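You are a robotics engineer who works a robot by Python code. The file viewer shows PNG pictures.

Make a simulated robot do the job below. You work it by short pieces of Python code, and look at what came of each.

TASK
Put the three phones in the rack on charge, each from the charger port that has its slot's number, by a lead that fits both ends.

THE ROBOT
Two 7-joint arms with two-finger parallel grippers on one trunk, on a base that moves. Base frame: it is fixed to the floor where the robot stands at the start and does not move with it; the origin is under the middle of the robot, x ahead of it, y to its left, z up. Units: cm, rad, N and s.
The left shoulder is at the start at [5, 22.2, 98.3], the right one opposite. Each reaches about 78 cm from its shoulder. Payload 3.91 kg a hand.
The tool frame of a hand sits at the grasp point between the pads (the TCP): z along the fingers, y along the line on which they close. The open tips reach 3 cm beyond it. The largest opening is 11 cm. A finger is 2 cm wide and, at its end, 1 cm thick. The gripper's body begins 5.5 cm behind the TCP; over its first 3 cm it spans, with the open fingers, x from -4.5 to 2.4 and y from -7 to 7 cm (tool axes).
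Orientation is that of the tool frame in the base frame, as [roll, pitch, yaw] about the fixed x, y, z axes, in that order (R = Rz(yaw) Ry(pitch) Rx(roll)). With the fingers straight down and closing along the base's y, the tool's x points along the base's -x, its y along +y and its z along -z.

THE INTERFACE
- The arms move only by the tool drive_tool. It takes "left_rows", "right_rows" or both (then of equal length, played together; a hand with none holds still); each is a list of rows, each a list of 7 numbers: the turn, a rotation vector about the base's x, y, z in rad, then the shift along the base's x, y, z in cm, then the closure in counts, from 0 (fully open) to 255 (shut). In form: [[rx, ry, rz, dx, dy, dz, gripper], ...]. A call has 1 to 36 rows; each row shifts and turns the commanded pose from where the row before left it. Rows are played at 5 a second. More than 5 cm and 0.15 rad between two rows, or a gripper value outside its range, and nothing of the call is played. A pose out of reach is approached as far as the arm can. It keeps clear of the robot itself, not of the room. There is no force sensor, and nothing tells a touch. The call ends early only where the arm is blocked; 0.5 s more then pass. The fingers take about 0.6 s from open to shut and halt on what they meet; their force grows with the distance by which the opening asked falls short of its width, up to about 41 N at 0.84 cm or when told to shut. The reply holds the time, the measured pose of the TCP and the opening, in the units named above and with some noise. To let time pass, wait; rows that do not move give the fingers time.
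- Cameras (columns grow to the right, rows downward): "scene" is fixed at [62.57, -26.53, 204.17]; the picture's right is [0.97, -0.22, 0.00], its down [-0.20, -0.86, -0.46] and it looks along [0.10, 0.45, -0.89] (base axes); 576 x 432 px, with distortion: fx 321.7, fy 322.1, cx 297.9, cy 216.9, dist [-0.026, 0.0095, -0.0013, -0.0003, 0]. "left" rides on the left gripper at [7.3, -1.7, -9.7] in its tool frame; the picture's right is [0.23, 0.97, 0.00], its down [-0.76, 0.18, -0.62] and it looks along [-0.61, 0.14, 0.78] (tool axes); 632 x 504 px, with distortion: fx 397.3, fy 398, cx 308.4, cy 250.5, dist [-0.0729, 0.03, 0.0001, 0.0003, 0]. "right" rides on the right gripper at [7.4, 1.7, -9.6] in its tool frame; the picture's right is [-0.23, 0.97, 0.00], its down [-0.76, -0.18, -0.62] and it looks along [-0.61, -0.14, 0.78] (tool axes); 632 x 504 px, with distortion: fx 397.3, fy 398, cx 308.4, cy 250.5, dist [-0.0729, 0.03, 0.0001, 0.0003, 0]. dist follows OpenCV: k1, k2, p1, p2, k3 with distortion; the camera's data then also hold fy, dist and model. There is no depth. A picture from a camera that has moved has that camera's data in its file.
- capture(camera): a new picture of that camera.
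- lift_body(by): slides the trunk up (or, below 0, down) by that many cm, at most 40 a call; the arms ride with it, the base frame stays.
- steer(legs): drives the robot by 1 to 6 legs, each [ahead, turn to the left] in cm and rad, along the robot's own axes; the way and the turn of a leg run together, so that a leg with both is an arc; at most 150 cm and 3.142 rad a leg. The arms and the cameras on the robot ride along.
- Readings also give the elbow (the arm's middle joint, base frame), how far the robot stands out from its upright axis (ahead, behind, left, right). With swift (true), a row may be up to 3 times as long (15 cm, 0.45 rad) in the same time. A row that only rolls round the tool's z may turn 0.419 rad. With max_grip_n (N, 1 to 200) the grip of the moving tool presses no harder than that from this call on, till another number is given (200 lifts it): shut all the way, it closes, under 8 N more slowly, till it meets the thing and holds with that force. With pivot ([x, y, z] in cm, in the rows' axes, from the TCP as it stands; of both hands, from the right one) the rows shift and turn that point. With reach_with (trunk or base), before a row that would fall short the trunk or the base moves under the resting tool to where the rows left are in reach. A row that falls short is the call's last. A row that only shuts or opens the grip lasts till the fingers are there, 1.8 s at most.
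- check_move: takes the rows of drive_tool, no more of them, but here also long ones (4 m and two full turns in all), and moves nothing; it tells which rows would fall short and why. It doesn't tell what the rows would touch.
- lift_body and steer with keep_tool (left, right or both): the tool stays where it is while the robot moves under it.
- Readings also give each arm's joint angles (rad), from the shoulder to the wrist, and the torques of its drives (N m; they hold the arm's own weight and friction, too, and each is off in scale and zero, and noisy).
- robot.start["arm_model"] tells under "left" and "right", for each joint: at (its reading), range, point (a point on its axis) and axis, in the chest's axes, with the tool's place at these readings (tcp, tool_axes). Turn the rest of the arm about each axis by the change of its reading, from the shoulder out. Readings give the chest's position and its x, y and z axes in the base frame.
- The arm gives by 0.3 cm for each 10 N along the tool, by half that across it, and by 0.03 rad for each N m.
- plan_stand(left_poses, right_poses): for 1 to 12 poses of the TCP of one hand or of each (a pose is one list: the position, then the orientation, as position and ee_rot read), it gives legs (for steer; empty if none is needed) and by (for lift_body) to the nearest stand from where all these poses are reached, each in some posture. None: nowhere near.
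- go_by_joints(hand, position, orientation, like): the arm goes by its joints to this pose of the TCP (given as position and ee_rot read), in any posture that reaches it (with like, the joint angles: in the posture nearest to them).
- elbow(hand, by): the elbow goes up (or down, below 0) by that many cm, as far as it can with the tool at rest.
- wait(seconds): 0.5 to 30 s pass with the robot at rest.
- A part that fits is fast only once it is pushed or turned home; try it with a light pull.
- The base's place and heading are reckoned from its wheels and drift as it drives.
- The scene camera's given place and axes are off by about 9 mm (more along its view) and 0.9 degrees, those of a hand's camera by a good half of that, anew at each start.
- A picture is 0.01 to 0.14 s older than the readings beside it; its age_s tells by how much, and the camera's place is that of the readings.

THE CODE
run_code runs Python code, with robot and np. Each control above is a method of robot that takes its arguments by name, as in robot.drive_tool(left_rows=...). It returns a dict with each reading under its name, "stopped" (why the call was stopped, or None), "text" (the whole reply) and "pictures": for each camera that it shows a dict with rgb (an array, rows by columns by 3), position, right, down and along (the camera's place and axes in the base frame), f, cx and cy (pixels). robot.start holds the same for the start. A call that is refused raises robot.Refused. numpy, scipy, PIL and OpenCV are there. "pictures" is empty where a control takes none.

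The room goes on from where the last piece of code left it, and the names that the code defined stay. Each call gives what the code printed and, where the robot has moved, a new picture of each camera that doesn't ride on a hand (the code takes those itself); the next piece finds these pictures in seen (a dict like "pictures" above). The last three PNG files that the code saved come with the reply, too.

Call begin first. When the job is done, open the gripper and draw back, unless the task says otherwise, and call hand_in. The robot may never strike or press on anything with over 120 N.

Request:
begin()

```text
The code runs in /workdir/runs/start0.
time_s: 0.0
left_position: [39.35, 22.39, 119.98]
left_ee_rot: [-3.14, 0.001, -3.14]
left_gripper_width: 11.0
left_joint angles: [2.831, 0.314, -2.499, 1.007, 2.66, -2.011, 0.36]
left_joint torques: [8.05, -1.61, 2.03, -4.18, 0.02, 0.01, -0.01]
left_elbow: [15.29, 30.13, 125.1]
right_position: [43.22, -17.16, 118.87]
right_ee_rot: [3.139, 0.002, 3.138]
right_gripper_width: 11.03
right_joint angles: [2.674, 0.183, -2.412, 0.826, -0.485, 2.011, -2.731]
right_joint torques: [11.96, -0.32, 1.33, -3.44, 0.03, -0.13, 0.17]
right_elbow: [19.66, -26.35, 124.19]
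trunk travel left (down, up): [-22.5, 25.7]
robot x, y, heading: [0.12, 0.35, 0.001]
stands out: [47.8, 29.3, 37.3, 33.5]
chest position: [-0.03, 0.02, 98.23]
chest axes: [[1.0, 0.0, 0.0], [0.0, 1.0, 0.0], [0.0, 0.0, 1.0]]
at 0 s; pictures: scene
```

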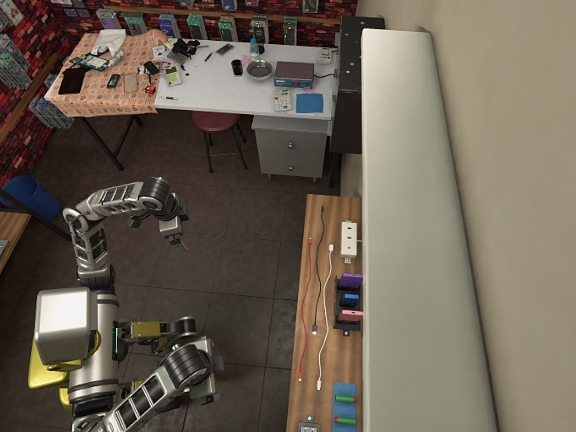

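```python
from PIL import Image
import cv2, json
print(robot.start.keys())
print(robot.start['text'])
print(robot.start['arm_model'])
def save(p,name,crop=None,scale=1):
    im=Image.fromarray(np.asarray(p['rgb']).astype(np.uint8))
    if crop: im=im.crop(crop)
    if scale!=1: im=im.resize((int(im.width*scale),int(im.height*scale)),Image.LANCZOS)
    im.save(name)
s=robot.start['pictures']['scene']
print({k:v for k,v in s.items() if k!='rgb'})
save(s,'s.png',(270,180,390,432),4)
l=robot.capture(camera='left'); r=robot.capture(camera='right')
save(l['pictures']['left'],'l.png'); save(r['pictures']['right'],'r.png')
print({k:v for k,v in l['pictures']['left'].items() if k!='rgb'})
print(l['text'])
```

```text
dict_keys(['stopped', 'text', 'time_s', 'left_position', 'left_ee_rot', 'left_gripper_width', 'left_joint angles', 'left_joint torques', 'left_elbow', 'right_position', 'right_ee_rot', 'right_gripper_width', 'right_joint angles', 'right_joint torques', 'right_elbow', 'trunk travel left (down, up)', 'robot x, y, heading', 'stands out', 'chest position', 'chest axes', 'pictures', 'arm_model'])
time_s: 0.0
left_position: [39.35, 22.39, 119.98]
left_ee_rot: [-3.14, 0.001, -3.14]
left_gripper_width: 11.0
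left_joint angles: [2.831, 0.314, -2.499, 1.007, 2.66, -2.011, 0.36]
left_joint torques: [8.05, -1.61, 2.03, -4.18, 0.02, 0.01, -0.01]
left_elbow: [15.29, 30.13, 125.1]
right_position: [43.22, -17.16, 118.87]
right_ee_rot: [3.139, 0.002, 3.138]
right_gripper_width: 11.03
right_joint angles: [2.674, 0.183, -2.412, 0.826, -0.485, 2.011, -2.731]
right_joint torques: [11.96, -0.32, 1.33, -3.44, 0.03, -0.13, 0.17]
right_elbow: [19.66, -26.35, 124.19]
trunk travel left (down, up): [-22.5, 25.7]
robot x, y, heading: [0.12, 0.35, 0.001]
stands out: [47.8, 29.3, 37.3, 33.5]
chest position: [-0.03, 0.02, 98.23]
chest axes: [[1.0, 0.0, 0.0], [0.0, 1.0, 0.0], [0.0, 0.0, 1.0]]
{'left': {'at': [2.83023, 0.31451, -2.49861, 1.00618, 2.66023, -2.0101, 0.35936], 'range': [[-1.15192, 2.96706], [-0.40143, 2.56563], [-2.56563, 2.56563], [0.03491, 2.51327], [-2.86234, 2.86234], [-2.00713, 2.00713], [-3.00197, 3.00197]], 'point': [[5.0, 15.78, 0.0], [5.0, 22.22, 0.0], [7.6, 24.99, 8.08], [15.31, 30.29, 26.8], [22.74, 28.51, 32.33], [39.33, 22.31, 40.68], [39.34, 22.31, 35.18]], 'axis': [[0.0, -1.0, 0.0], [-0.9519, 0.0, 0.3064], [-0.2914, -0.3093, -0.9052], [0.4949, 0.761, -0.4194], [-0.8475, 0.3163, -0.4263], [-0.3499, -0.9368, 0.0007], [-0.0008, 0.001, 1.0]], 'slides': [False, False, False, False, False, False, False], 'tcp': [39.35, 22.29, 21.68], 'tool_axes': [[-1.0, -0.0019, -0.0008], [-0.0019, 1.0, -0.001], [0.0008, -0.001, -1.0]]}, 'right': {'at': [2.67315, 0.18326, -2.41152, 0.82537, -0.48555, 2.00992, -2.73214], 'range': [[-1.15192, 2.96706], [-0.40143, 2.56563], [-2.56563, 2.56563], [0.03491, 2.51327], [-2.86234, 2.86234], [-2.00713, 2.00713], [-3.00197, 3.00197]], 'point': [[5.0, -15.78, 0.0], [5.0, -22.22, 0.0], [8.96, -23.85, 7.83], [19.65, -26.34, 25.65], [26.98, -24.19, 31.19], [43.23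, -17.18, 39.57], [43.24, -17.17, 34.07]], 'axis': [[0.0, -1.0, 0.0], [0.8923, 0.0, -0.4515], [0.444, -0.1822, 0.8773], [-0.5338, 0.7326, 0.4223], [0.83, 0.3582, 0.4276], [-0.3965, 0.918, 0.0005], [0.0023, 0.0015, -1.0]], 'slides': [False, False, False, False, False, False, False], 'tcp': [43.27, -17.15, 20.57], 'tool_axes': [[-1.0, 0.0018, -0.0023], [0.0018, 1.0, 0.0015], [0.0023, 0.0015, -1.0]]}}
{'position': array([ 62.57, -26.53, 204.17]), 'right': array([ 0.9744, -0.2247,  0.    ]), 'down': array([-0.199 , -0.8629, -0.4645]), 'along': array([ 0.1044,  0.4526, -0.8856]), 'f': 321.7, 'cx': 297.9, 'cy': 216.9, 'fy': 322.1, 'dist': array([-0.026 ,  0.0095, -0.0013, -0.0003,  0.    ]), 'model': 'radial', 'age_s': 0.071}
{'position': array([ 32.13,  20.61, 129.76]), 'right': array([-0.23  ,  0.9732, -0.0018]), 'down': array([0.7612, 0.1811, 0.6228]), 'along': array([ 0.6065,  0.1419, -0.7824]), 'f': 397.3, 'cx': 308.4, 'cy': 250.5, 'fy': 398.0, 'dist': array([-0.0729,  0.03  ,  0.0001,  0.0003,  0.    ]), 'model': 'radial', 'age_s': 0.039}
taken
at 0 s; pictures: s.png, l.png, r.png
```

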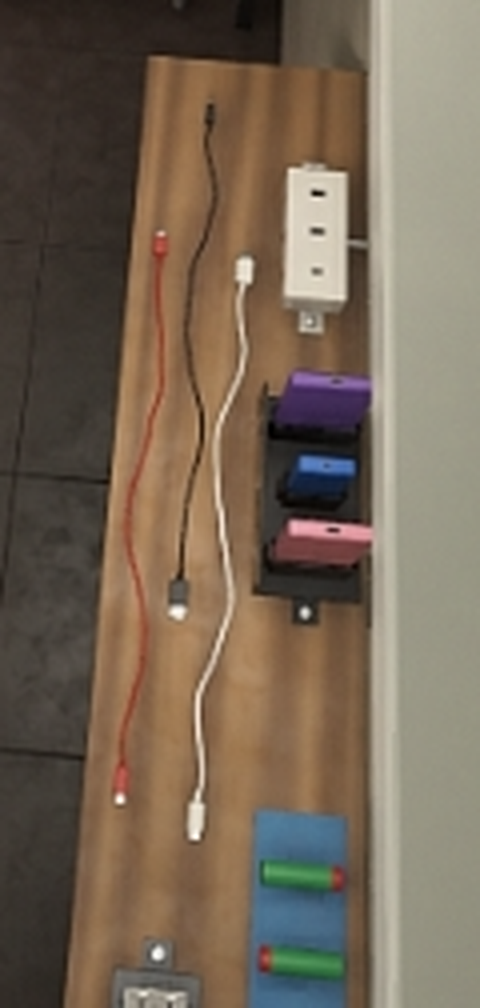

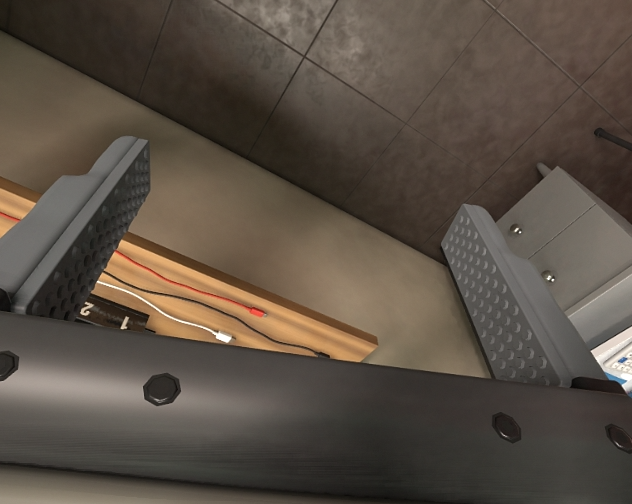

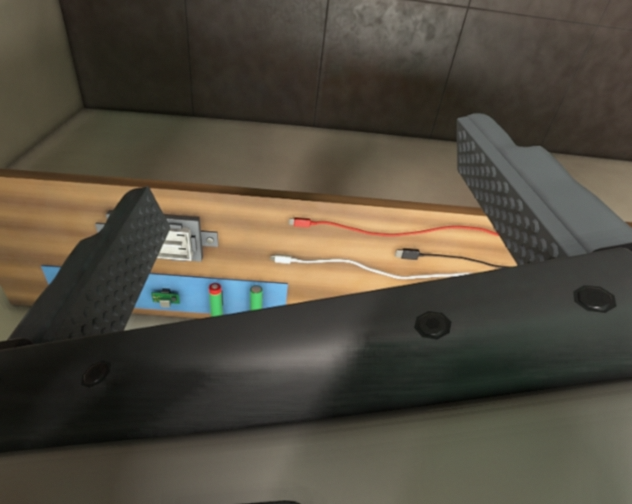

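```python
from scipy.spatial.transform import Rotation as Rot
def Kd(p):
    K=np.array([[p['f'],0,p['cx']],[0,p.get('fy',p['f']),p['cy']],[0,0,1.]]); return K,np.array(p.get('dist',np.zeros(5)),float)
def Rc(p):
    M=np.array([p['right'],p['down'],p['along']],float).T
    u,_,vt=np.linalg.svd(M); return u@vt
def ray(p,uv):
    K,d=Kd(p); n=cv2.undistortPoints(np.array([[uv]],float),K,d)[0,0]
    v=Rc(p)@np.array([n[0],n[1],1.]); return np.array(p['position'],float),v/np.linalg.norm(v)
def onz(p,uv,z):
    o,v=ray(p,uv); return o+v*(z-o[2])/v[2]
def onpl(p,uv,ax,val):
    o,v=ray(p,uv); return o+v*(val-o[ax])/v[ax]
def proj(p,X):
    K,d=Kd(p); X=np.atleast_2d(np.array(X,float)); Y=(X-np.array(p['position']))@Rc(p)
    return cv2.projectPoints(Y,np.zeros(3),np.zeros(3),K,d)[0][:,0].squeeze()
def tri(obs):
    A=np.zeros((3,3));b=np.zeros(3); rs=[]
    for p,uv in obs:
        o,v=ray(p,uv); M=np.eye(3)-np.outer(v,v); A+=M;b+=M@o; rs.append((o,M))
    X=np.linalg.solve(A,b)
    return X,[round(float(np.linalg.norm(M@(X-o))),2) for o,M in rs]
np.set_printoptions(precision=3,suppress=True)
L0=l['pictures']['left'];R0=r['pictures']['right'];S0=s
print(tri([(S0,(300.3,376)),(R0,(303,222))]))
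print(tri([(S0,(310,241)),(L0,(257,313))]))
print(tri([(S0,(331,247.5)),(L0,(225,338))]))
print(tri([(S0,(319,384)),(R0,(284,260))]))
print(tri([(S0,(314.7,329)),(R0,(410,254))]))
print(tri([(S0,(307,194)),(L0,(378,343))]))
save(S0,'s.png',(300,0,576,432),2.3)
```

```text
(array([ 64.161, -23.432,  85.741]), [0.87, 0.87])
(array([78.94 , 22.665, 86.872]), [0.8, 0.8])
(array([86.407, 18.261, 86.723]), [0.9, 0.9])
(array([ 69.576, -27.306,  86.073]), [0.71, 0.71])
(array([ 72.209, -10.197,  86.663]), [0.73, 0.73])
(array([82.883, 44.435, 86.005]), [0.53, 0.53])
at 0 s; pictures: s.png
```

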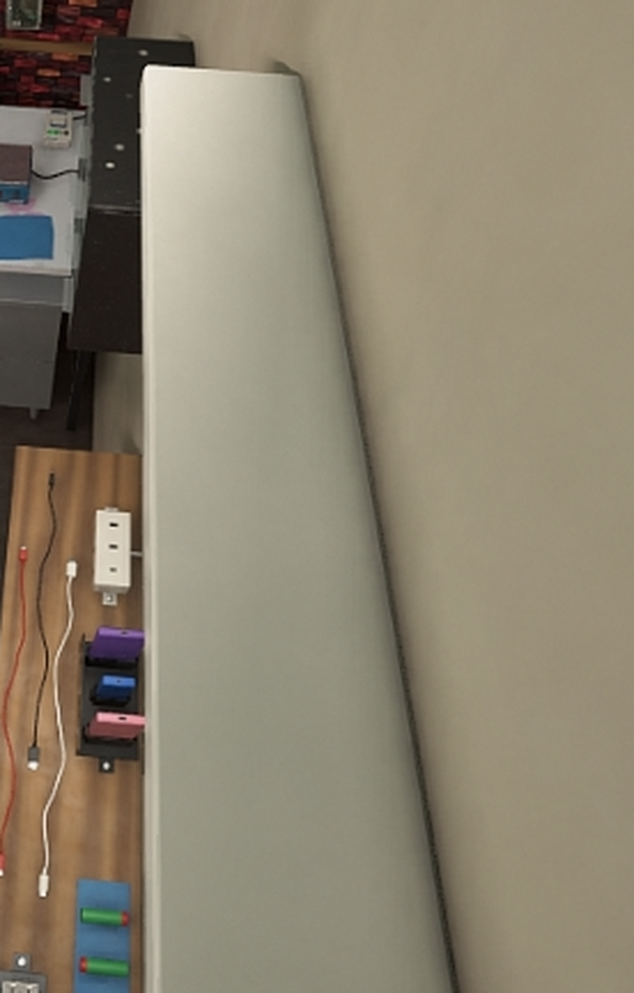

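```python
for uv in [(307,194),(298,300),(287,431),(360,197),(349,224),(349,255),(350,285),(350,300),(350,317),(346,333)]:
    print(uv,onz(S0,uv,86))
def rotm(rpy): return Rot.from_euler('xyz',rpy).as_matrix()
last={}
def upd(o):
    global last
    last=o
    return o
def state():
    return upd(robot.wait(seconds=0.5))
def pose(h,o=None):
    o=o or last
    return np.array(o[h+'_position'],float), rotm(o[h+'_ee_rot'])
grip={'left':0,'right':0}
def mkrows(p0,R0_,p1,R1_,g,step=3.0,astep=0.12,n=None):
    dp=np.array(p1,float)-p0; rv=Rot.from_matrix(R1_@R0_.T).as_rotvec()
    if n is None: n=max(1,int(np.ceil(max(np.linalg.norm(dp)/step,np.linalg.norm(rv)/astep))))
    return [list(map(float,rv/n))+list(map(float,dp/n))+[g] for _ in range(n)]
o=state()
p,R=pose('right')
R1=Rot.from_rotvec([0,-0.85,0]).as_matrix()@R
rows=mkrows(p,R,p+np.array([2,0,6]),R1,0)
print(robot.check_move(right_rows=rows)['text'])
```

```text
(307, 194) [82.82  43.826 86.   ]
(298, 300) [68.824  0.412 86.   ]
(287, 431) [ 56.374 -38.418  86.   ]
(360, 197) [104.63   37.254  86.   ]
(349, 224) [96.195 25.946 86.   ]
(349, 255) [92.196 12.993 86.   ]
(350, 285) [89.038  1.467 86.   ]
(350, 300) [87.382 -3.895 86.   ]
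(350, 317) [85.588 -9.712 86.   ]
(346, 333) [ 82.609 -14.631  86.   ]
every row is in reach
at 1 s; pictures: scene
```

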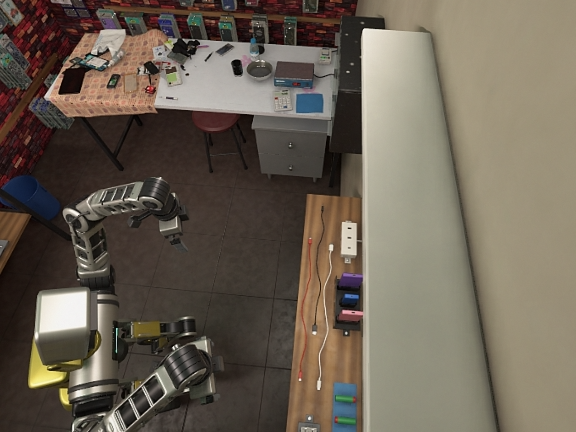

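```python
o=upd(robot.drive_tool(right_rows=rows)); print(o['text'], o['pictures'].keys())
def cap(c):
    o=robot.capture(camera=c); return o['pictures'][c]
R1p=cap('right'); 
def saveflip(p,name,scale=1.5):
    im=Image.fromarray(np.asarray(p['rgb']).astype(np.uint8)).rotate(180)
    im.resize((int(im.width*scale),int(im.height*scale)),Image.LANCZOS).save(name)
save(R1p,'r.png',None,1.5)
```

```text
time_s: 2.6
left_position: [39.37, 22.38, 119.97]
left_ee_rot: [-3.14, 0.001, -3.14]
left_gripper_width: 11.0
left_joint angles: [2.831, 0.314, -2.499, 1.007, 2.66, -2.009, 0.36]
left_joint torques: [8.5, -0.84, 1.89, -4.06, -0.01, 0.07, 0.03]
left_elbow: [15.29, 30.13, 125.1]
right_position: [45.16, -17.05, 124.95]
right_ee_rot: [3.141, 0.857, 3.14]
right_gripper_width: 11.03
right_joint angles: [2.74, 0.562, -1.857, 1.412, -1.292, 1.503, -2.337]
right_joint torques: [9.32, -1.97, 2.63, -3.02, -0.41, -0.62, 0.19]
right_elbow: [15.52, -36.5, 122.61]
right joints allow a turn about the tool's z of: [5.411, -0.698]
trunk travel left (down, up): [-22.5, 25.7]
robot x, y, heading: [0.12, 0.35, 0.001]
stands out: [48.1, 29.3, 37.3, 43.5]
chest position: [-0.02, 0.02, 98.25]
chest axes: [[1.0, 0.0, -0.0002], [0.0, 1.0, 0.0], [0.0002, 0.0, 1.0]] dict_keys([])
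at 3 s; pictures: scene, r.png
```

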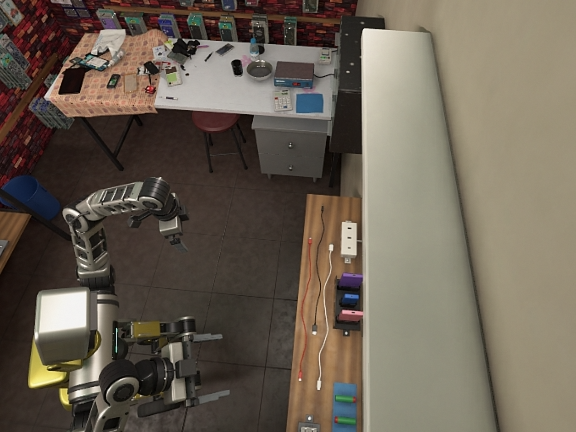

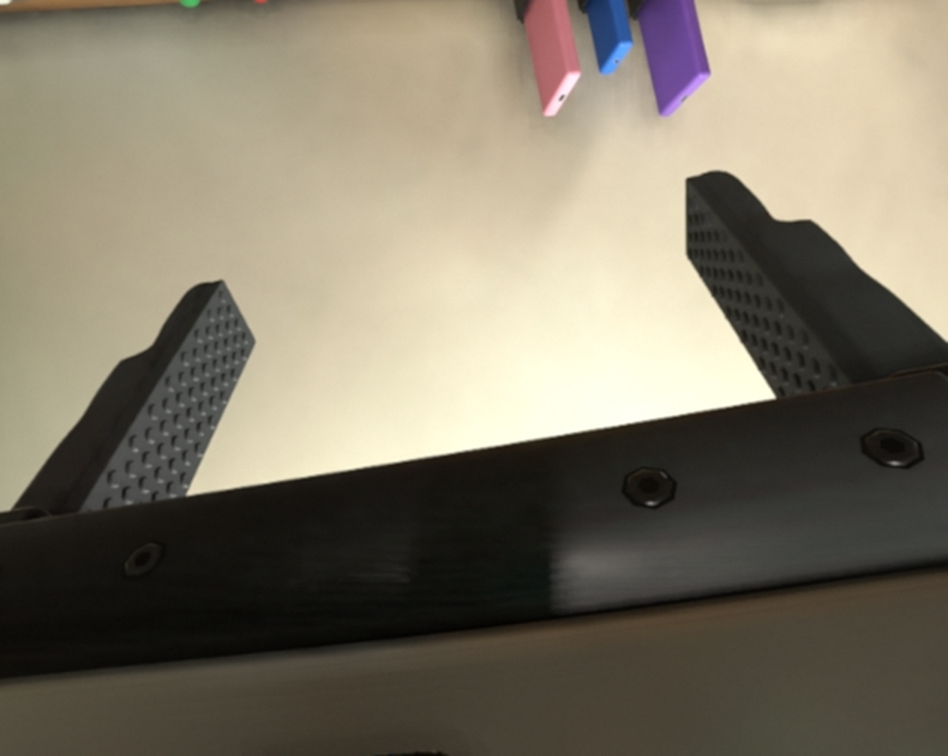

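```python
p,R=pose('right')
R1=Rot.from_rotvec([0,-0.6,0]).as_matrix()@R
rows=mkrows(p,R,p+np.array([2,0,6]),R1,0)
o=upd(robot.drive_tool(right_rows=rows)); print(o['stopped'],o['right_position'],o['right_ee_rot'])
R2p=cap('right'); save(R2p,'r.png',None,1.5)
print(tri([(S0,(353.3,312.5)),(R1p,(562/1.5,97/1.5))]))
print(tri([(S0,(352.0,296.3)),(R1p,(618/1.5,61/1.5))]))
print(tri([(S0,(354,275.3)),(R1p,(684/1.5,99/1.5))]))
```

```text
None [47.26, -17.31, 130.96] [3.096, 1.458, 3.095]
(array([ 84.159, -10.298, 100.638]), [0.4, 0.4])
(array([85.908, -4.687, 97.678]), [0.42, 0.42])
(array([ 87.738,   0.849, 101.656]), [0.27, 0.27])
at 4 s; pictures: scene, r.png
```

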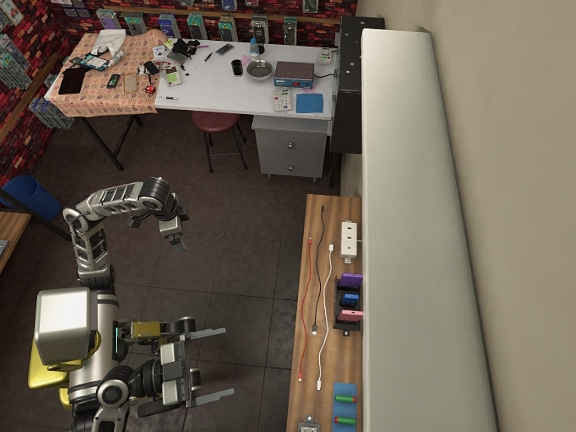

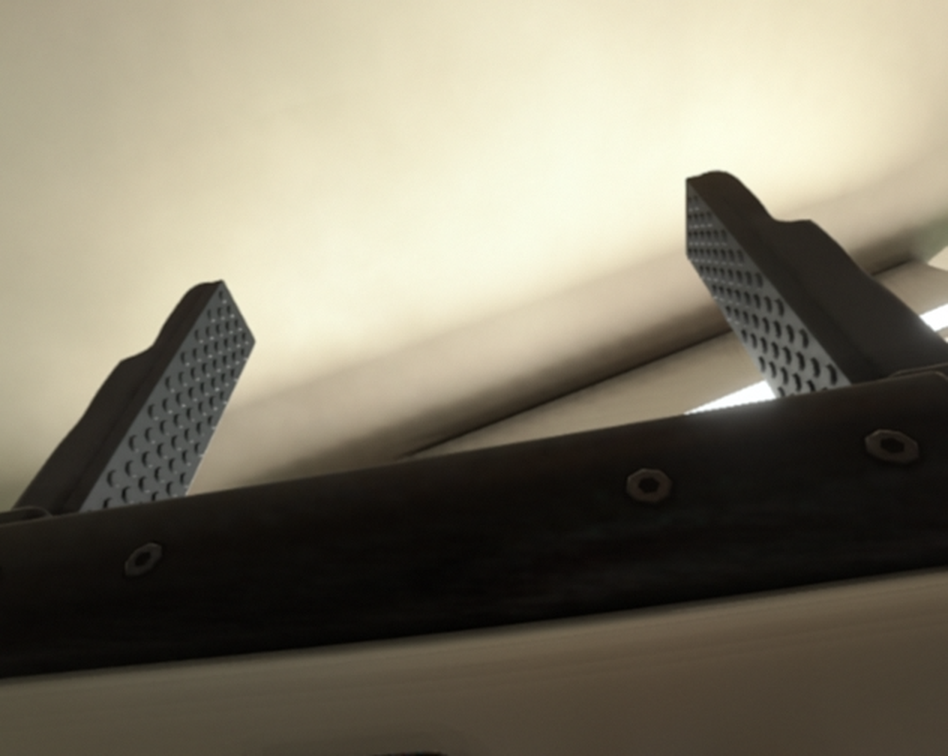

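```python
def plane(p,a,b):
    o,v=ray(p,a);_,w=ray(p,b);n=np.cross(v,w);n/=np.linalg.norm(n);return n,n@o
n1,d1=plane(S0,(432,34),(497,431))
for uv in [(400/1.5,457/1.5),(720/1.5,334/1.5),(912/1.5,260/1.5)]:
    o_,v=ray(R2p,uv); t=(d1-n1@o_)/(n1@v); X=o_+t*v; print(X, X[0]*.952-X[1]*.306)
for z in (150,160,165,170):
  for uv in [(362,31),(361,250),(362,430)]:
    X=onz(S0,uv,z); print(z,X, X[0]*.952-X[1]*.306)
```

```text
[ 84.538 -32.142 161.739] 90.31576520942104
[ 96.61    4.253 161.596] 90.67157662717885
[105.242  30.379 161.555] 90.89397047543089
150 [ 99.129  53.4   150.   ] 78.03097512318607
150 [ 78.55   -7.983 150.   ] 77.22223049438378
150 [ 70.158 -34.284 150.   ] 77.28183538701553
160 [ 92.38   38.644 160.   ] 76.1210332507131
160 [ 75.6   -11.407 160.   ] 75.46158613507349
160 [ 68.758 -32.853 160.   ] 75.51018772465343
165 [ 89.006  31.267 165.   ] 75.16606231447663
165 [ 74.125 -13.119 165.   ] 74.58126395541836
165 [ 68.057 -32.137 165.   ] 74.62436389347236
170 [ 85.631  23.889 170.   ] 74.21109137824016
170 [ 72.65  -14.831 170.   ] 73.70094177576323
170 [ 67.357 -31.421 170.   ] 73.73854006229132
at 4 s; pictures: none, as the robot has not moved
```

```python
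p,R=pose('right')
Rdown=rotm([np.pi,0,np.pi])
R1=Rot.from_rotvec([0,-0.3,0]).as_matrix()@Rdown
rows=mkrows(p,R,np.array([43,-18,120]),R1,0)
o=upd(robot.drive_tool(right_rows=rows)); print(o['stopped'],o['right_position'],o['right_ee_rot'])
o=upd(robot.steer(legs=[[0,0.639],[34.0,0],[0,-0.95]])); print(o['text'])
```

```text
None [42.97, -17.79, 119.9] [-3.141, 0.296, -3.136]
time_s: 13.2
left_position: [72.09, 29.45, 120.02]
left_ee_rot: [-3.14, 0.001, 2.822]
left_gripper_width: 11.0
left_joint angles: [2.827, 0.314, -2.494, 1.002, 2.658, -2.012, 0.361]
left_joint torques: [7.62, -0.94, 2.03, -4.38, 0.03, 0.06, 0.0]
left_elbow: [51.92, 45.05, 125.17]
right_position: [62.93, -9.74, 119.81]
right_ee_rot: [3.138, 0.292, 2.823]
right_gripper_width: 11.03
right_joint angles: [2.538, 0.471, -1.723, 1.14, -1.075, 1.958, -2.421]
right_joint torques: [11.28, -2.25, 2.82, -2.39, -0.12, -0.3, 0.18]
right_elbow: [36.7, -17.87, 120.84]
trunk travel left (down, up): [-22.5, 25.8]
robot x, y, heading: [27.78, 20.89, -0.318]
stands out: [45.5, 29.3, 37.3, 40.7]
chest position: [27.85, 20.71, 98.3]
chest axes: [[0.949, -0.3153, 0.0], [0.3153, 0.949, -0.0001], [0.0001, 0.0001, 1.0]]
at 13 s; pictures: scene
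```

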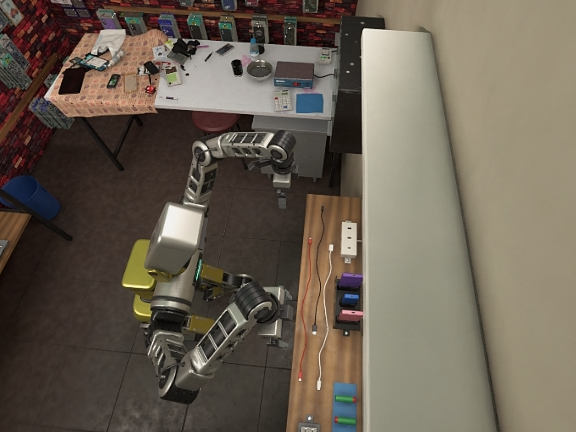

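```python
TH=-0.311
W=Rot.from_rotvec([0,0,TH]).as_matrix()   # bench->base
def toW(p): return W.T@np.array(p,float)
def poseW(h,o=None):
    p,R=pose(h,o); return W.T@p, W.T@R
CAM={'left':np.array([7.3,-1.7,-9.7]),'right':np.array([7.4,1.7,-9.6])}
shots=[]
def cap(c):
    o=robot.capture(camera=c); p=dict(o['pictures'][c])
    for k in('position','right','down','along'): p[k]=W.T@np.array(p[k],float)
    p['cam']=c
    if 'left_position' in o: 
        p['o']={k:v for k,v in o.items() if k not in('pictures','text')}
    else: p['o']={k:v for k,v in last.items() if k not in('pictures','text')}
    p['id']=len(shots); shots.append(p)
    return p
o=robot.capture(camera='left'); print(o.keys())
AM=robot.start['arm_model']
def fk(h,q,full=False):
    m=AM[h]; R=np.eye(3); t=np.zeros(3); pts=[];axs=[]
    for i in range(7):
        a=np.array(m['axis'][i]);a=a/np.linalg.norm(a); c=np.array(m['point'][i])
        pts.append(R@c+t); axs.append(R@a)
        Ri=Rot.from_rotvec(a*(q[i]-m['at'][i])).as_matrix()
        t=R@(c-Ri@c)+t; R=R@Ri
    p=R@np.array(m['tcp'])+t; Rt=R@np.array(m['tool_axes']).T
    return (p,Rt,np.array(pts),np.array(axs)) if full else (p,Rt)
def chestW(o=None):
    o=o or last
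    return W.T@np.array(o['chest position']), W.T@np.array(o['chest axes']).T
for h in('left','right'):
    p,Rt=fk(h,last[h+'_joint angles']); c,Rch=chestW()
    print(Rch@p+c, poseW(h)[0], Rot.from_matrix((Rch@Rt)@poseW(h)[1].T).as_rotvec())
print(chestW())
a=cap('left');b=cap('right'); saveflip(a,'l.png'); saveflip(b,'r.png')
```

```text
dict_keys(['stopped', 'text', 'taken', 'pictures'])
[ 59.793  50.096 120.009] [ 59.62   50.098 120.02 ] [ 0.    -0.     0.001]
[ 62.901   9.945 119.842] [ 62.892   9.985 119.81 ] [-0.001 -0.    -0.001]
(array([20.176, 28.239, 98.3  ]), array([[ 1.  ,  0.01,  0.  ],
       [-0.01,  1.  ,  0.  ],
       [ 0.  , -0.  ,  1.  ]]))
at 13 s; pictures: l.png, r.png
```

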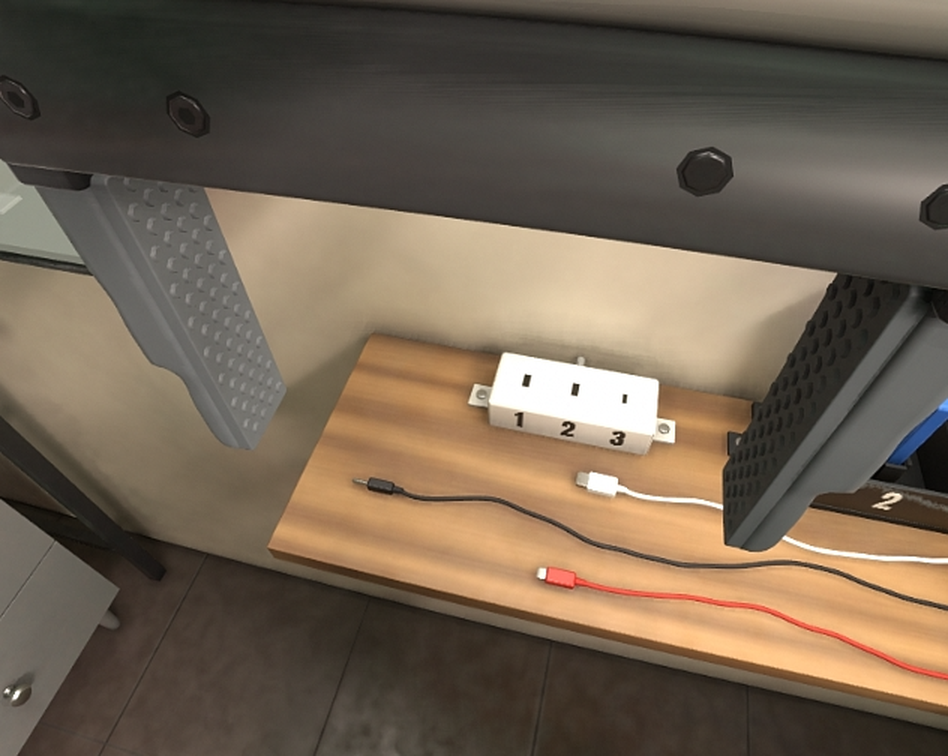

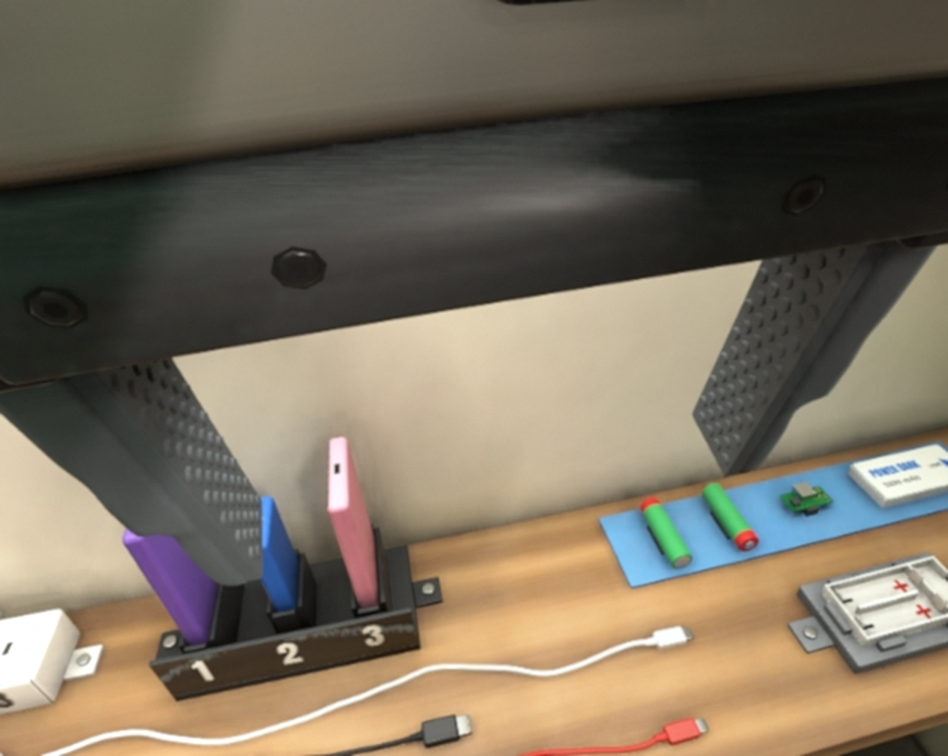

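```python
def rv(v): return Rot.from_rotvec(np.array(v,float)).as_matrix()
def toolR(z,x):
    z=np.array(z,float);z/=np.linalg.norm(z);x=np.array(x,float);x=x-z*(x@z);x/=np.linalg.norm(x)
    return np.array([x,np.cross(z,x),z]).T
def rowsW(h,wps,g=None,step=3.0,astep=0.12,start=None):
    p,R=start if start is not None else poseW(h); rows=[]
    g=grip[h] if g is None else g
    for p1,R1 in wps:
        if R1 is None: R1=R
        p1=np.array(p1,float)
        rows+=mkrows(W@p,W@R,W@p1,W@R1,g,step,astep); p,R=p1,R1
    return rows
def brief(h):
    p,R=poseW(h)
    print(h,'p',p,'z',R[:,2],'x',R[:,0],'w',last[h+'_gripper_width'],'q',np.array(last[h+'_joint angles']),'elb',toW(last[h+'_elbow']).round(0),'stop',last['stopped'])
def play(h,rows,**kw):
    for i in range(0,len(rows),36):
        o=upd(robot.drive_tool(**{h+'_rows':rows[i:i+36]},**kw))
        if o['stopped']: print('STOPPED',o['stopped']); return False
    return True
def move(h,p1,R1=None,step=3.0,astep=0.12,quiet=False,check=True,**kw):
    return path(h,[(p1,R1)],step,astep,quiet,check,**kw)
def path(h,wps,step=3.0,astep=0.12,quiet=False,check=True,**kw):
    rows=rowsW(h,wps,None,step,astep)
    if check and len(rows)<=36:
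        t=robot.check_move(**{h+'_rows':rows})['text']
        if 'every row is in reach' not in t:
            print('CHECK:',t); return False
    ok=play(h,rows,**kw)
    if not quiet: brief(h)
    return ok
RD=toolR([0,0,-1],[-1,0,0])
o=upd(robot.lift_body(by=14)); brief('left');brief('right')
print(onz(a,(527/1.5,380/1.5),90)) 
```

```text
left p [ 59.683  50.097 133.95 ] z [-0.    -0.002 -1.   ] x [-1.     0.009  0.   ] w 11.0 q [ 2.827  0.316 -2.492  1.004  2.656 -2.012  0.363] elb [ 36.  58. 139.] stop None
right p [ 62.958  10.006 133.77 ] z [ 0.288  0.001 -0.958] x [-0.958  0.007 -0.288] w 11.03 q [ 2.538  0.473 -1.724  1.141 -1.073  1.957 -2.421] elb [ 41.  -6. 135.] stop None
[82.664 61.011 90.   ]
at 15 s; pictures: scene
```

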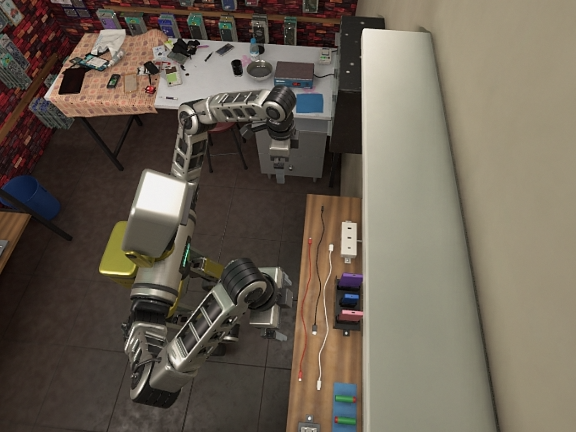

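```python
def uf(x,y,s=1.5): return (631-((x+.5)/s-.5),503-((y+.5)/s-.5))
for n,xy,z in [('p1',(527,380),90),('p2',(575,389),90),('p3',(625,398),90),('blk',(380,486),86.4),('wh',(603,485),86.4),('red',(560,577),86.4),('corner',(372,334),86),('c2',(269,547),86)]:
    print(n,onz(a,uf(*xy),z))
for n,xy,z in [('pink',(338,468),100.6),('blkA',(440,730),86.4),('wh',(670,638),86.4),('red',(682,731),86.4),('wall',(560,508),86)]:
    print(n,onz(b,uf(*xy),z))
move('left',[76,48,104],RD)
c1=cap('left'); saveflip(c1,'l.png')
```

```text
p1 [84.122 51.901 90.   ]
p2 [84.057 47.765 90.   ]
p3 [84.03  43.539 90.   ]
blk [73.432 61.995 86.4  ]
wh [77.526 44.173 86.4  ]
red [69.135 46.509 86.4  ]
corner [89.703 68.457 86.   ]
c2 [66.587 68.857 86.   ]
pink [ 83.245  16.579 100.6  ]
blkA [71.915 13.353 86.4  ]
wh [73.889 -3.94  86.4  ]
red [67.753 -1.706 86.4  ]
wall [88.497 -0.518 86.   ]
left p [ 76.08   48.036 104.19 ] z [-0.002  0.002 -1.   ] x [-1.     0.001  0.002] w 11.0 q [ 2.054  0.436 -2.124  1.103  2.11  -1.496  0.534] elb [ 50.  61. 124.] stop None
at 18 s; pictures: scene, l.png
```

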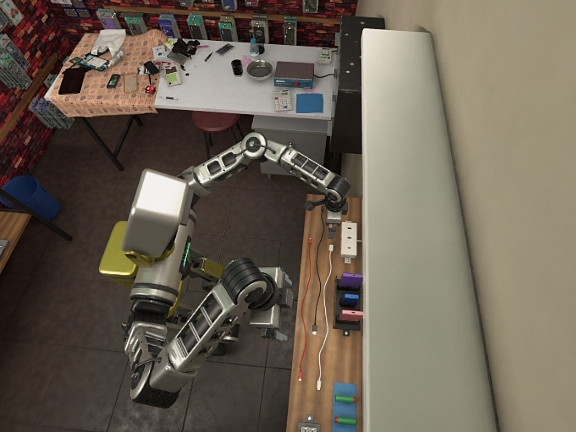

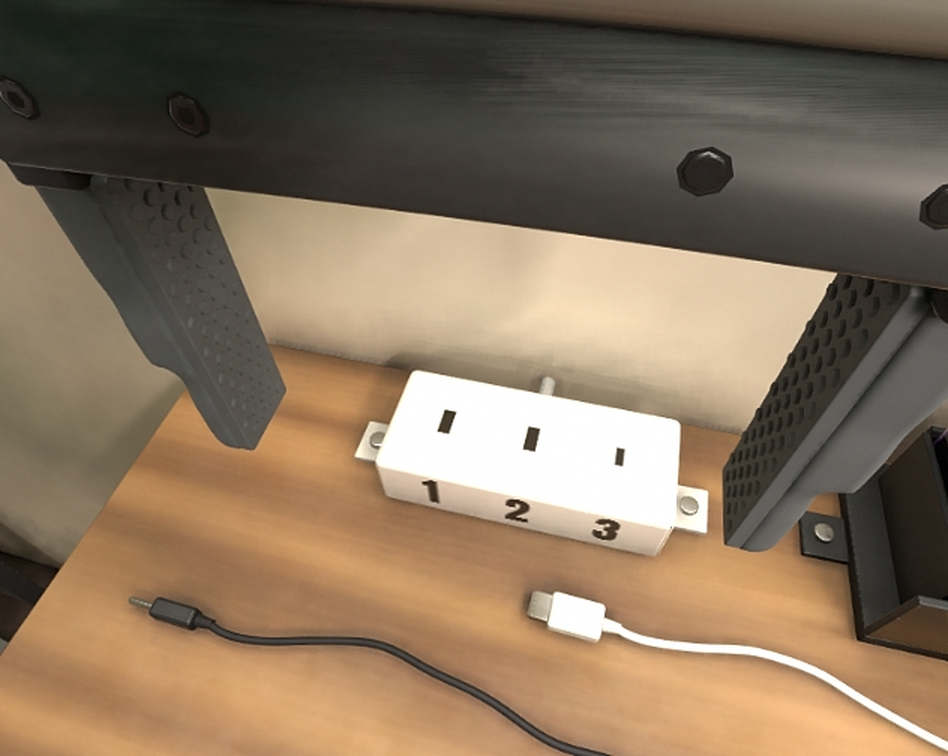

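```python
def zoom(p,X,half=60,scale=4,flip=True,uv=None):
    c=np.array(uv,float) if uv is not None else proj(p,X)
    x0,y0=int(round(c[0]))-half,int(round(c[1]))-half
    im=Image.fromarray(np.asarray(p['rgb']).astype(np.uint8)).crop((x0,y0,x0+2*half,y0+2*half)).resize((2*half*scale,)*2,Image.BICUBIC)
    return im.rotate(180) if flip else im
def sheet(ims,name,cols=3):
    w,h=ims[0].size; rows=(len(ims)+cols-1)//cols
    S=Image.new('RGB',(w*min(cols,len(ims)),h*rows))
    for i,im in enumerate(ims): S.paste(im,((i%cols)*w,(i//cols)*h))
    S.save(name)
move('left',[81,48,97],RD)
c2=cap('left'); saveflip(c2,'l.png')
sheet([zoom(c2,[84.1,v,90],30,6) for v in (51.9,47.8,43.5)]+[zoom(c2,[77.5,45,86.4],45,4)],'z.png',2)
```

```text
left p [80.843 48.022 96.84 ] z [ 0.003 -0.002 -1.   ] x [-1.     0.001 -0.003] w 11.0 q [ 1.833  0.298 -2.131  0.787  2.093 -1.426  0.387] elb [ 54.  58. 119.] stop None
at 19 s; pictures: scene, l.png, z.png
```

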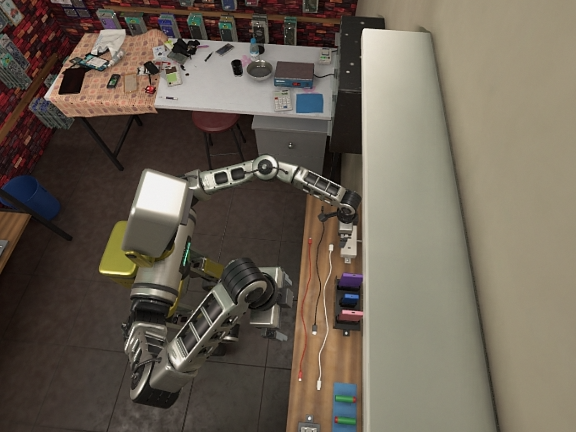

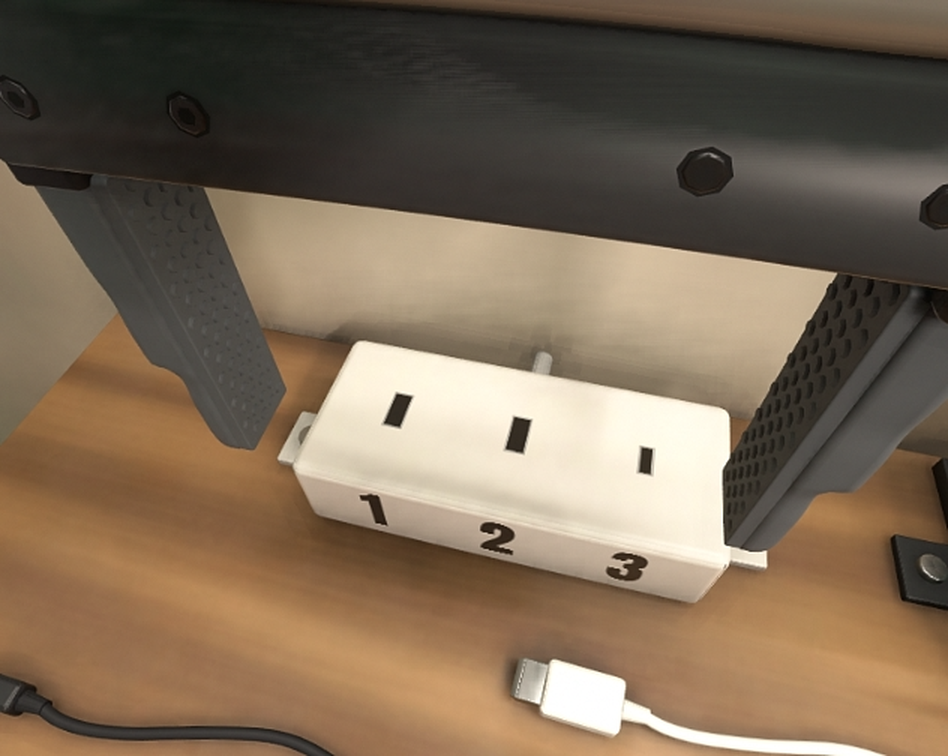

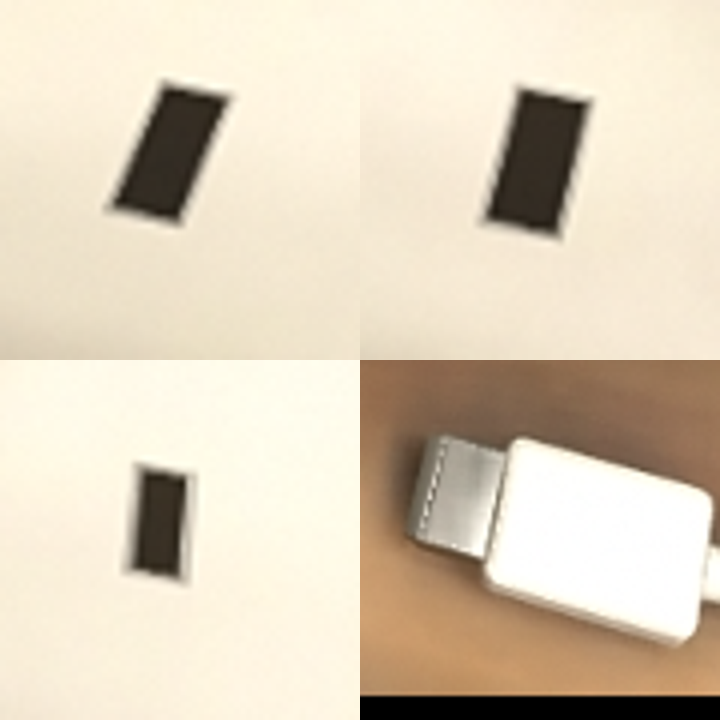

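```python
ps=[];cs=[]
for i in range(6):
    state(); p,R=poseW('left'); c=cap('left')
    print(p,Rot.from_matrix(R@RD.T).as_rotvec(),np.array(last['left_joint angles']),'| cam',c['position'],Rot.from_matrix(Rc(c)).as_rotvec())
```

```text
[80.874 48.022 96.89 ] [ 0.001 -0.004 -0.001] [ 1.834  0.298 -2.131  0.787  2.091 -1.424  0.389] | cam [ 73.429  46.48  106.54 ] [1.633 2.057 0.723]
[80.903 48.063 96.94 ] [ 0.001 -0.004 -0.001] [ 1.834  0.298 -2.131  0.789  2.091 -1.424  0.389] | cam [ 73.42   46.477 106.55 ] [1.633 2.057 0.723]
[80.9   48.072 96.94 ] [ 0.001 -0.004 -0.001] [ 1.834  0.298 -2.131  0.789  2.091 -1.424  0.389] | cam [ 73.426  46.489 106.55 ] [1.633 2.058 0.723]
[80.897 48.082 96.94 ] [ 0.001 -0.004 -0.001] [ 1.834  0.298 -2.131  0.789  2.091 -1.424  0.389] | cam [ 73.426  46.489 106.55 ] [1.633 2.058 0.723]
[80.9   48.072 96.94 ] [ 0.001 -0.004 -0.001] [ 1.834  0.298 -2.131  0.789  2.091 -1.424  0.389] | cam [ 73.426  46.489 106.55 ] [1.633 2.058 0.723]
[80.9   48.072 96.94 ] [ 0.001 -0.004 -0.001] [ 1.834  0.298 -2.131  0.789  2.091 -1.424  0.389] | cam [ 73.426  46.489 106.55 ] [1.633 2.058 0.723]
at 22 s; pictures: scene
```

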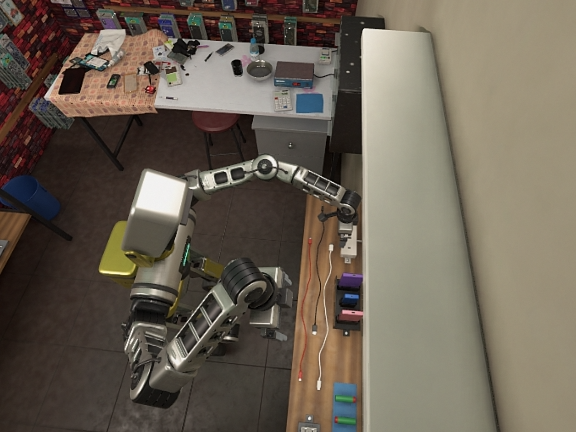

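```python
calL=[c1,c2,a]
def look(h,target,Rt,dist,uvoff=(0,0)):
    # TCP so that target lies on the camera axis (plus offset in normalized coords) at dist
    s=1 if h=='left' else -1
    al=np.array([-0.6065,0.142*s,0.7824]); rt=np.array([0.23*s,0.973,0]); dn=np.cross(al,rt)
    d=al+uvoff[0]*rt+uvoff[1]*dn; d/=np.linalg.norm(d)
    return np.array(target,float)-Rt@(CAM[h]+d*dist)
T=[84.1,47.8,90]
views=[(rv([0,0,0.6])@RD,24,(0,-0.15)),(rv([0,0,-0.6])@RD,24,(0,-0.15)),(rv([0,-0.45,0])@RD,23,(0,-0.25)),(rv([0.4,0,0])@RD,24,(0,-0.15)),(rv([-0.4,0,0])@RD,24,(0,-0.15)),(rv([0,0.2,0])@RD,25,(0,0.0))]
for Rt,d,off in views:
    print(look('left',T,Rt,d,off))
```

```text
[ 81.063  44.475 101.086]
[ 79.901  49.426 101.086]
[77.427 47.335 99.249]
[79.716 42.535 99.81 ]
[ 79.716  51.169 100.611]
[ 78.354  45.95  101.224]
at 22 s; pictures: none, as the robot has not moved
```

```python
def boxpts(x,y,z,n=(3,5,3)):
    return np.array(np.meshgrid(np.linspace(*x,n[0]),np.linspace(*y,n[1]),np.linspace(*z,n[2]))).reshape(3,-1).T
def handpts(h,w=11):
    cy=CAM[h][1]
    return np.vstack([boxpts((-4.5,2.4),(-7,7),(-5.5,-8.5),(4,9,2)),boxpts((-4.5,4.5),(-7,7),(-8.5,-13),(4,9,3)),boxpts((-4.5,4.5),(-4.5,4.5),(-13,-24),(4,4,5)),
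      boxpts((4.5,10),(cy-3,cy+3),(-8,-13)),boxpts((-1,1),(w/2,w/2+1),(3,0),(2,2,3)),boxpts((-1,1),(-w/2,-w/2-1),(3,0),(2,2,3)),boxpts((-1.3,1.3),(w/2,w/2+2),(0,-5.5),(2,2,4)),boxpts((-1.3,1.3),(-w/2,-w/2-2),(0,-5.5),(2,2,4))])
OBS={'wall':([89.3,-100,0],[120,200,250]),'bench':([66,-60,82],[90,69,86]),'charger':([81.3,41,86],[87,54.5,90.2]),'rack':([78.5,12.5,86],[89,32,92]),
     'purple':([79.5,27,86],[87.5,28.6,102]),'blue':([81,21,86],[86,23,98]),'pink':([79.5,15.8,86],[87.5,17.4,101]),'shelf':([74,-100,153],[92,100,165])}
def clear(h,p,R,w=11):
    P=handpts(h,w)@R.T+p; out={}
    for k,(lo,hi) in OBS.items():
        d=np.maximum(np.array(lo)-P,P-np.array(hi)); 
        dd=np.where((d>0).any(1),np.linalg.norm(np.maximum(d,0),axis=1),d.max(1))
        out[k]=round(float(dd.min()),1)
    return {k:v for k,v in out.items() if v<4}
for Rt,d,off in views:
    p=look('left',T,Rt,d,off); p[0]=min(p[0],78); print(p,clear('left',p,Rt))
move('left',[78,48,101],RD,quiet=True)
for Rt,d,off in views:
    p=look('left',T,Rt,d,off); p[0]=min(p[0],78)
    if move('left',p,Rt):
        state(); calL.append(cap('left'))
sheet([Image.fromarray(c['rgb']).rotate(180).resize((474,378)) for c in calL[3:]],'z.png',3)
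```

```text
[ 78.     44.475 101.086] {'wall': 3.6}
[ 78.     49.426 101.086] {'wall': 3.6}
[77.427 47.335 99.249] {}
[78.    42.535 99.81 ] {}
[ 78.     51.169 100.611] {}
[ 78.     45.95  101.224] {'wall': 2.1}
left p [ 78.07   44.558 101.18 ] z [-0.003  0.001 -1.   ] x [-0.821 -0.571  0.002] w 11.0 q [ 1.96   0.312 -2.117  0.972  2.114 -1.461  1.143] elb [ 52.  58. 122.] stop None
left p [ 77.983  49.435 101.07 ] z [-0.002 -0.001 -1.   ] x [-0.824  0.566  0.001] w 11.0 q [ 1.908  0.45  -1.991  1.007  1.972 -1.515 -0.11 ] elb [ 52.  62. 121.] stop None
left p [77.41  47.329 99.45 ] z [ 0.434 -0.005 -0.901] x [-0.901 -0.006 -0.434] w 11.0 q [ 2.072  0.613 -2.176  1.578  1.614 -0.995  0.953] elb [ 48.  66. 124.] stop None
left p [78.022 42.484 99.44 ] z [ 0.001  0.388 -0.922] x [-1.     0.003 -0.   ] w 11.0 q [ 1.895  0.073 -2.162  0.848  1.874 -1.637  0.644] elb [ 54.  51. 121.] stop None
left p [ 78.001  51.374 100.9  ] z [-0.001 -0.386 -0.922] x [-1.     0.007 -0.002] w 11.0 q [ 1.82   0.627 -1.864  0.976  2.196 -1.442  0.3  ] elb [ 50.  66. 118.] stop None
left p [ 78.121  45.74  101.21 ] z [-0.203  0.004 -0.979] x [-0.979 -0.004  0.203] w 11.0 q [ 1.82   0.183 -2.009  0.578  2.096 -1.763  0.361] elb [ 54.  54. 119.] stop None
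at 37 s; pictures: scene, z.png
```

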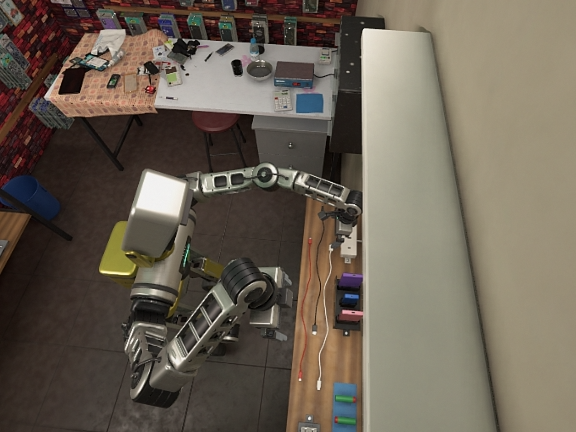

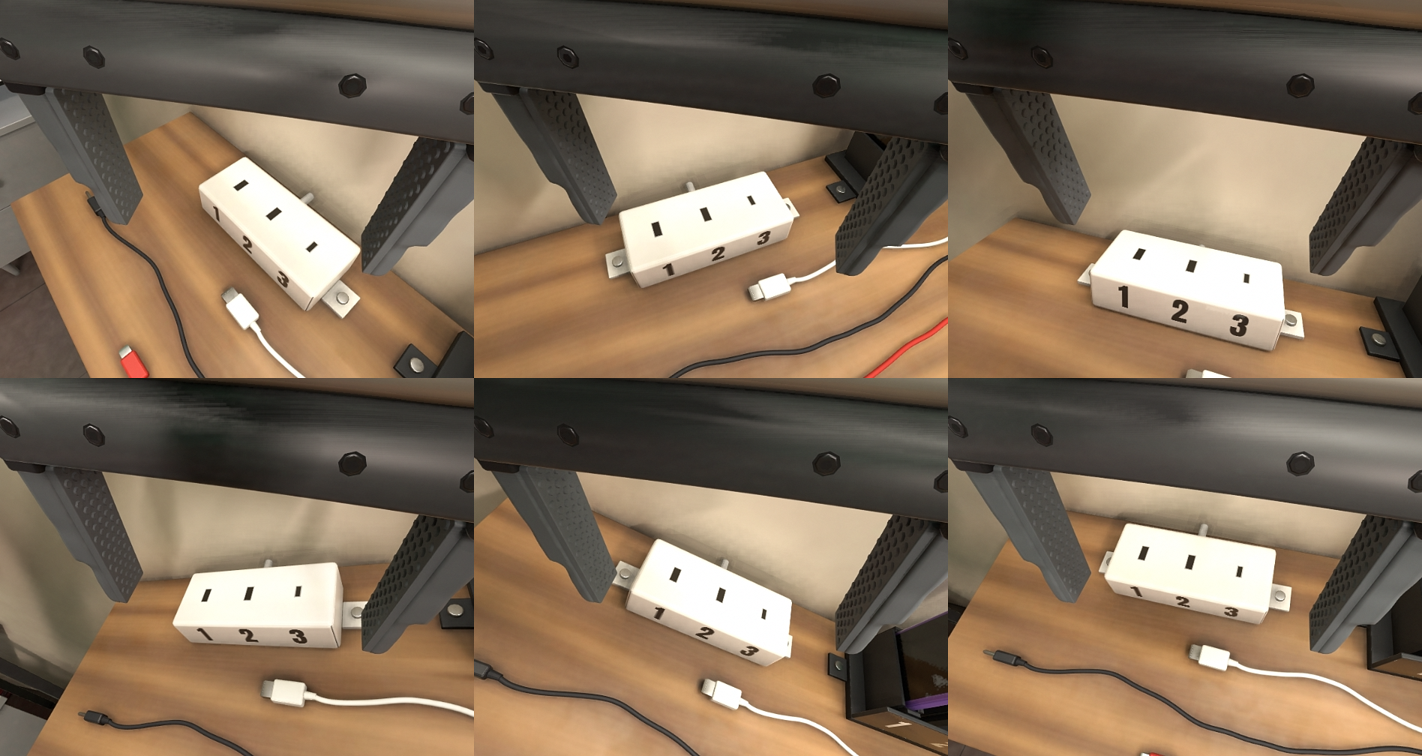

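```python
from scipy import ndimage as ndi
from scipy.optimize import least_squares
def gray(p): return np.asarray(p['rgb']).astype(float).mean(2)
def blob(p,uv,rad=16,ch=None):
    g=gray(p) if ch is None else np.asarray(p['rgb']).astype(float)[...,ch]
    x0,y0=int(round(uv[0]))-rad,int(round(uv[1]))-rad
    if x0<0 or y0<0 or x0+2*rad>=632 or y0+2*rad>=504: return None
    w=g[y0:y0+2*rad+1,x0:x0+2*rad+1]; lo=w.min(); hi=np.median(w)
    lab,n=ndi.label(w<(lo+hi)/2,np.ones((3,3)))
    if n==0: return None
    cs=np.array(ndi.center_of_mass(lab>0,lab,range(1,n+1))); ar=ndi.sum(lab>0,lab,range(1,n+1))
    d=np.linalg.norm(cs-rad,axis=1)+1000*(ar<4); k=int(np.argmin(d))+1
    m=lab==k
    if m[0].any() or m[-1].any() or m[:,0].any() or m[:,-1].any(): return None
    m2=ndi.binary_dilation(m,iterations=2); ring=ndi.binary_dilation(m2,iterations=2)&~m2
    hi=np.median(w[ring])
    wt=np.clip((hi-w)/(hi-lo),0,1)*m2
    wt=np.clip((wt-0.15)/0.7,0,1)
    cy,cx=ndi.center_of_mass(wt); return np.array([cx+x0,cy+y0])
P0={}
for n,(x1,x2) in {'p1':((447,422),(398,411)),'p2':((532,439),(518,435)),'p3':((620,457),(646,461)),'d1':((431,491),(373,510)),'d2':((517,511),(497,540)),'d3':((606,530),(627,567))}.items():
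    P0[n]=tri([(c1,uf(*x1)),(c2,uf(*x2))])[0]
print(P0)
P0={'p1':[84.1,51.9,90],'p2':[84.1,47.8,90],'p3':[84.1,43.6,90]}
X,e=tri([(c,blob(c,proj(c,P0['p2']),24)) for c in calL]); print(X,e)
```

```text
{'p1': array([83.411, 51.543, 91.359]), 'p2': array([80.436, 47.34 , 95.892]), 'p3': array([86.192, 43.085, 86.967]), 'd1': array([80.57 , 51.576, 89.994]), 'd2': array([80.39 , 47.653, 90.214]), 'd3': array([81.808, 43.423, 87.128])}
[84.653 47.806 89.364] [0.1, 0.08, 0.1, 0.16, 0.12, 0.08, 0.08, 0.03, 0.14]
at 37 s; pictures: none, as the robot has not moved
```

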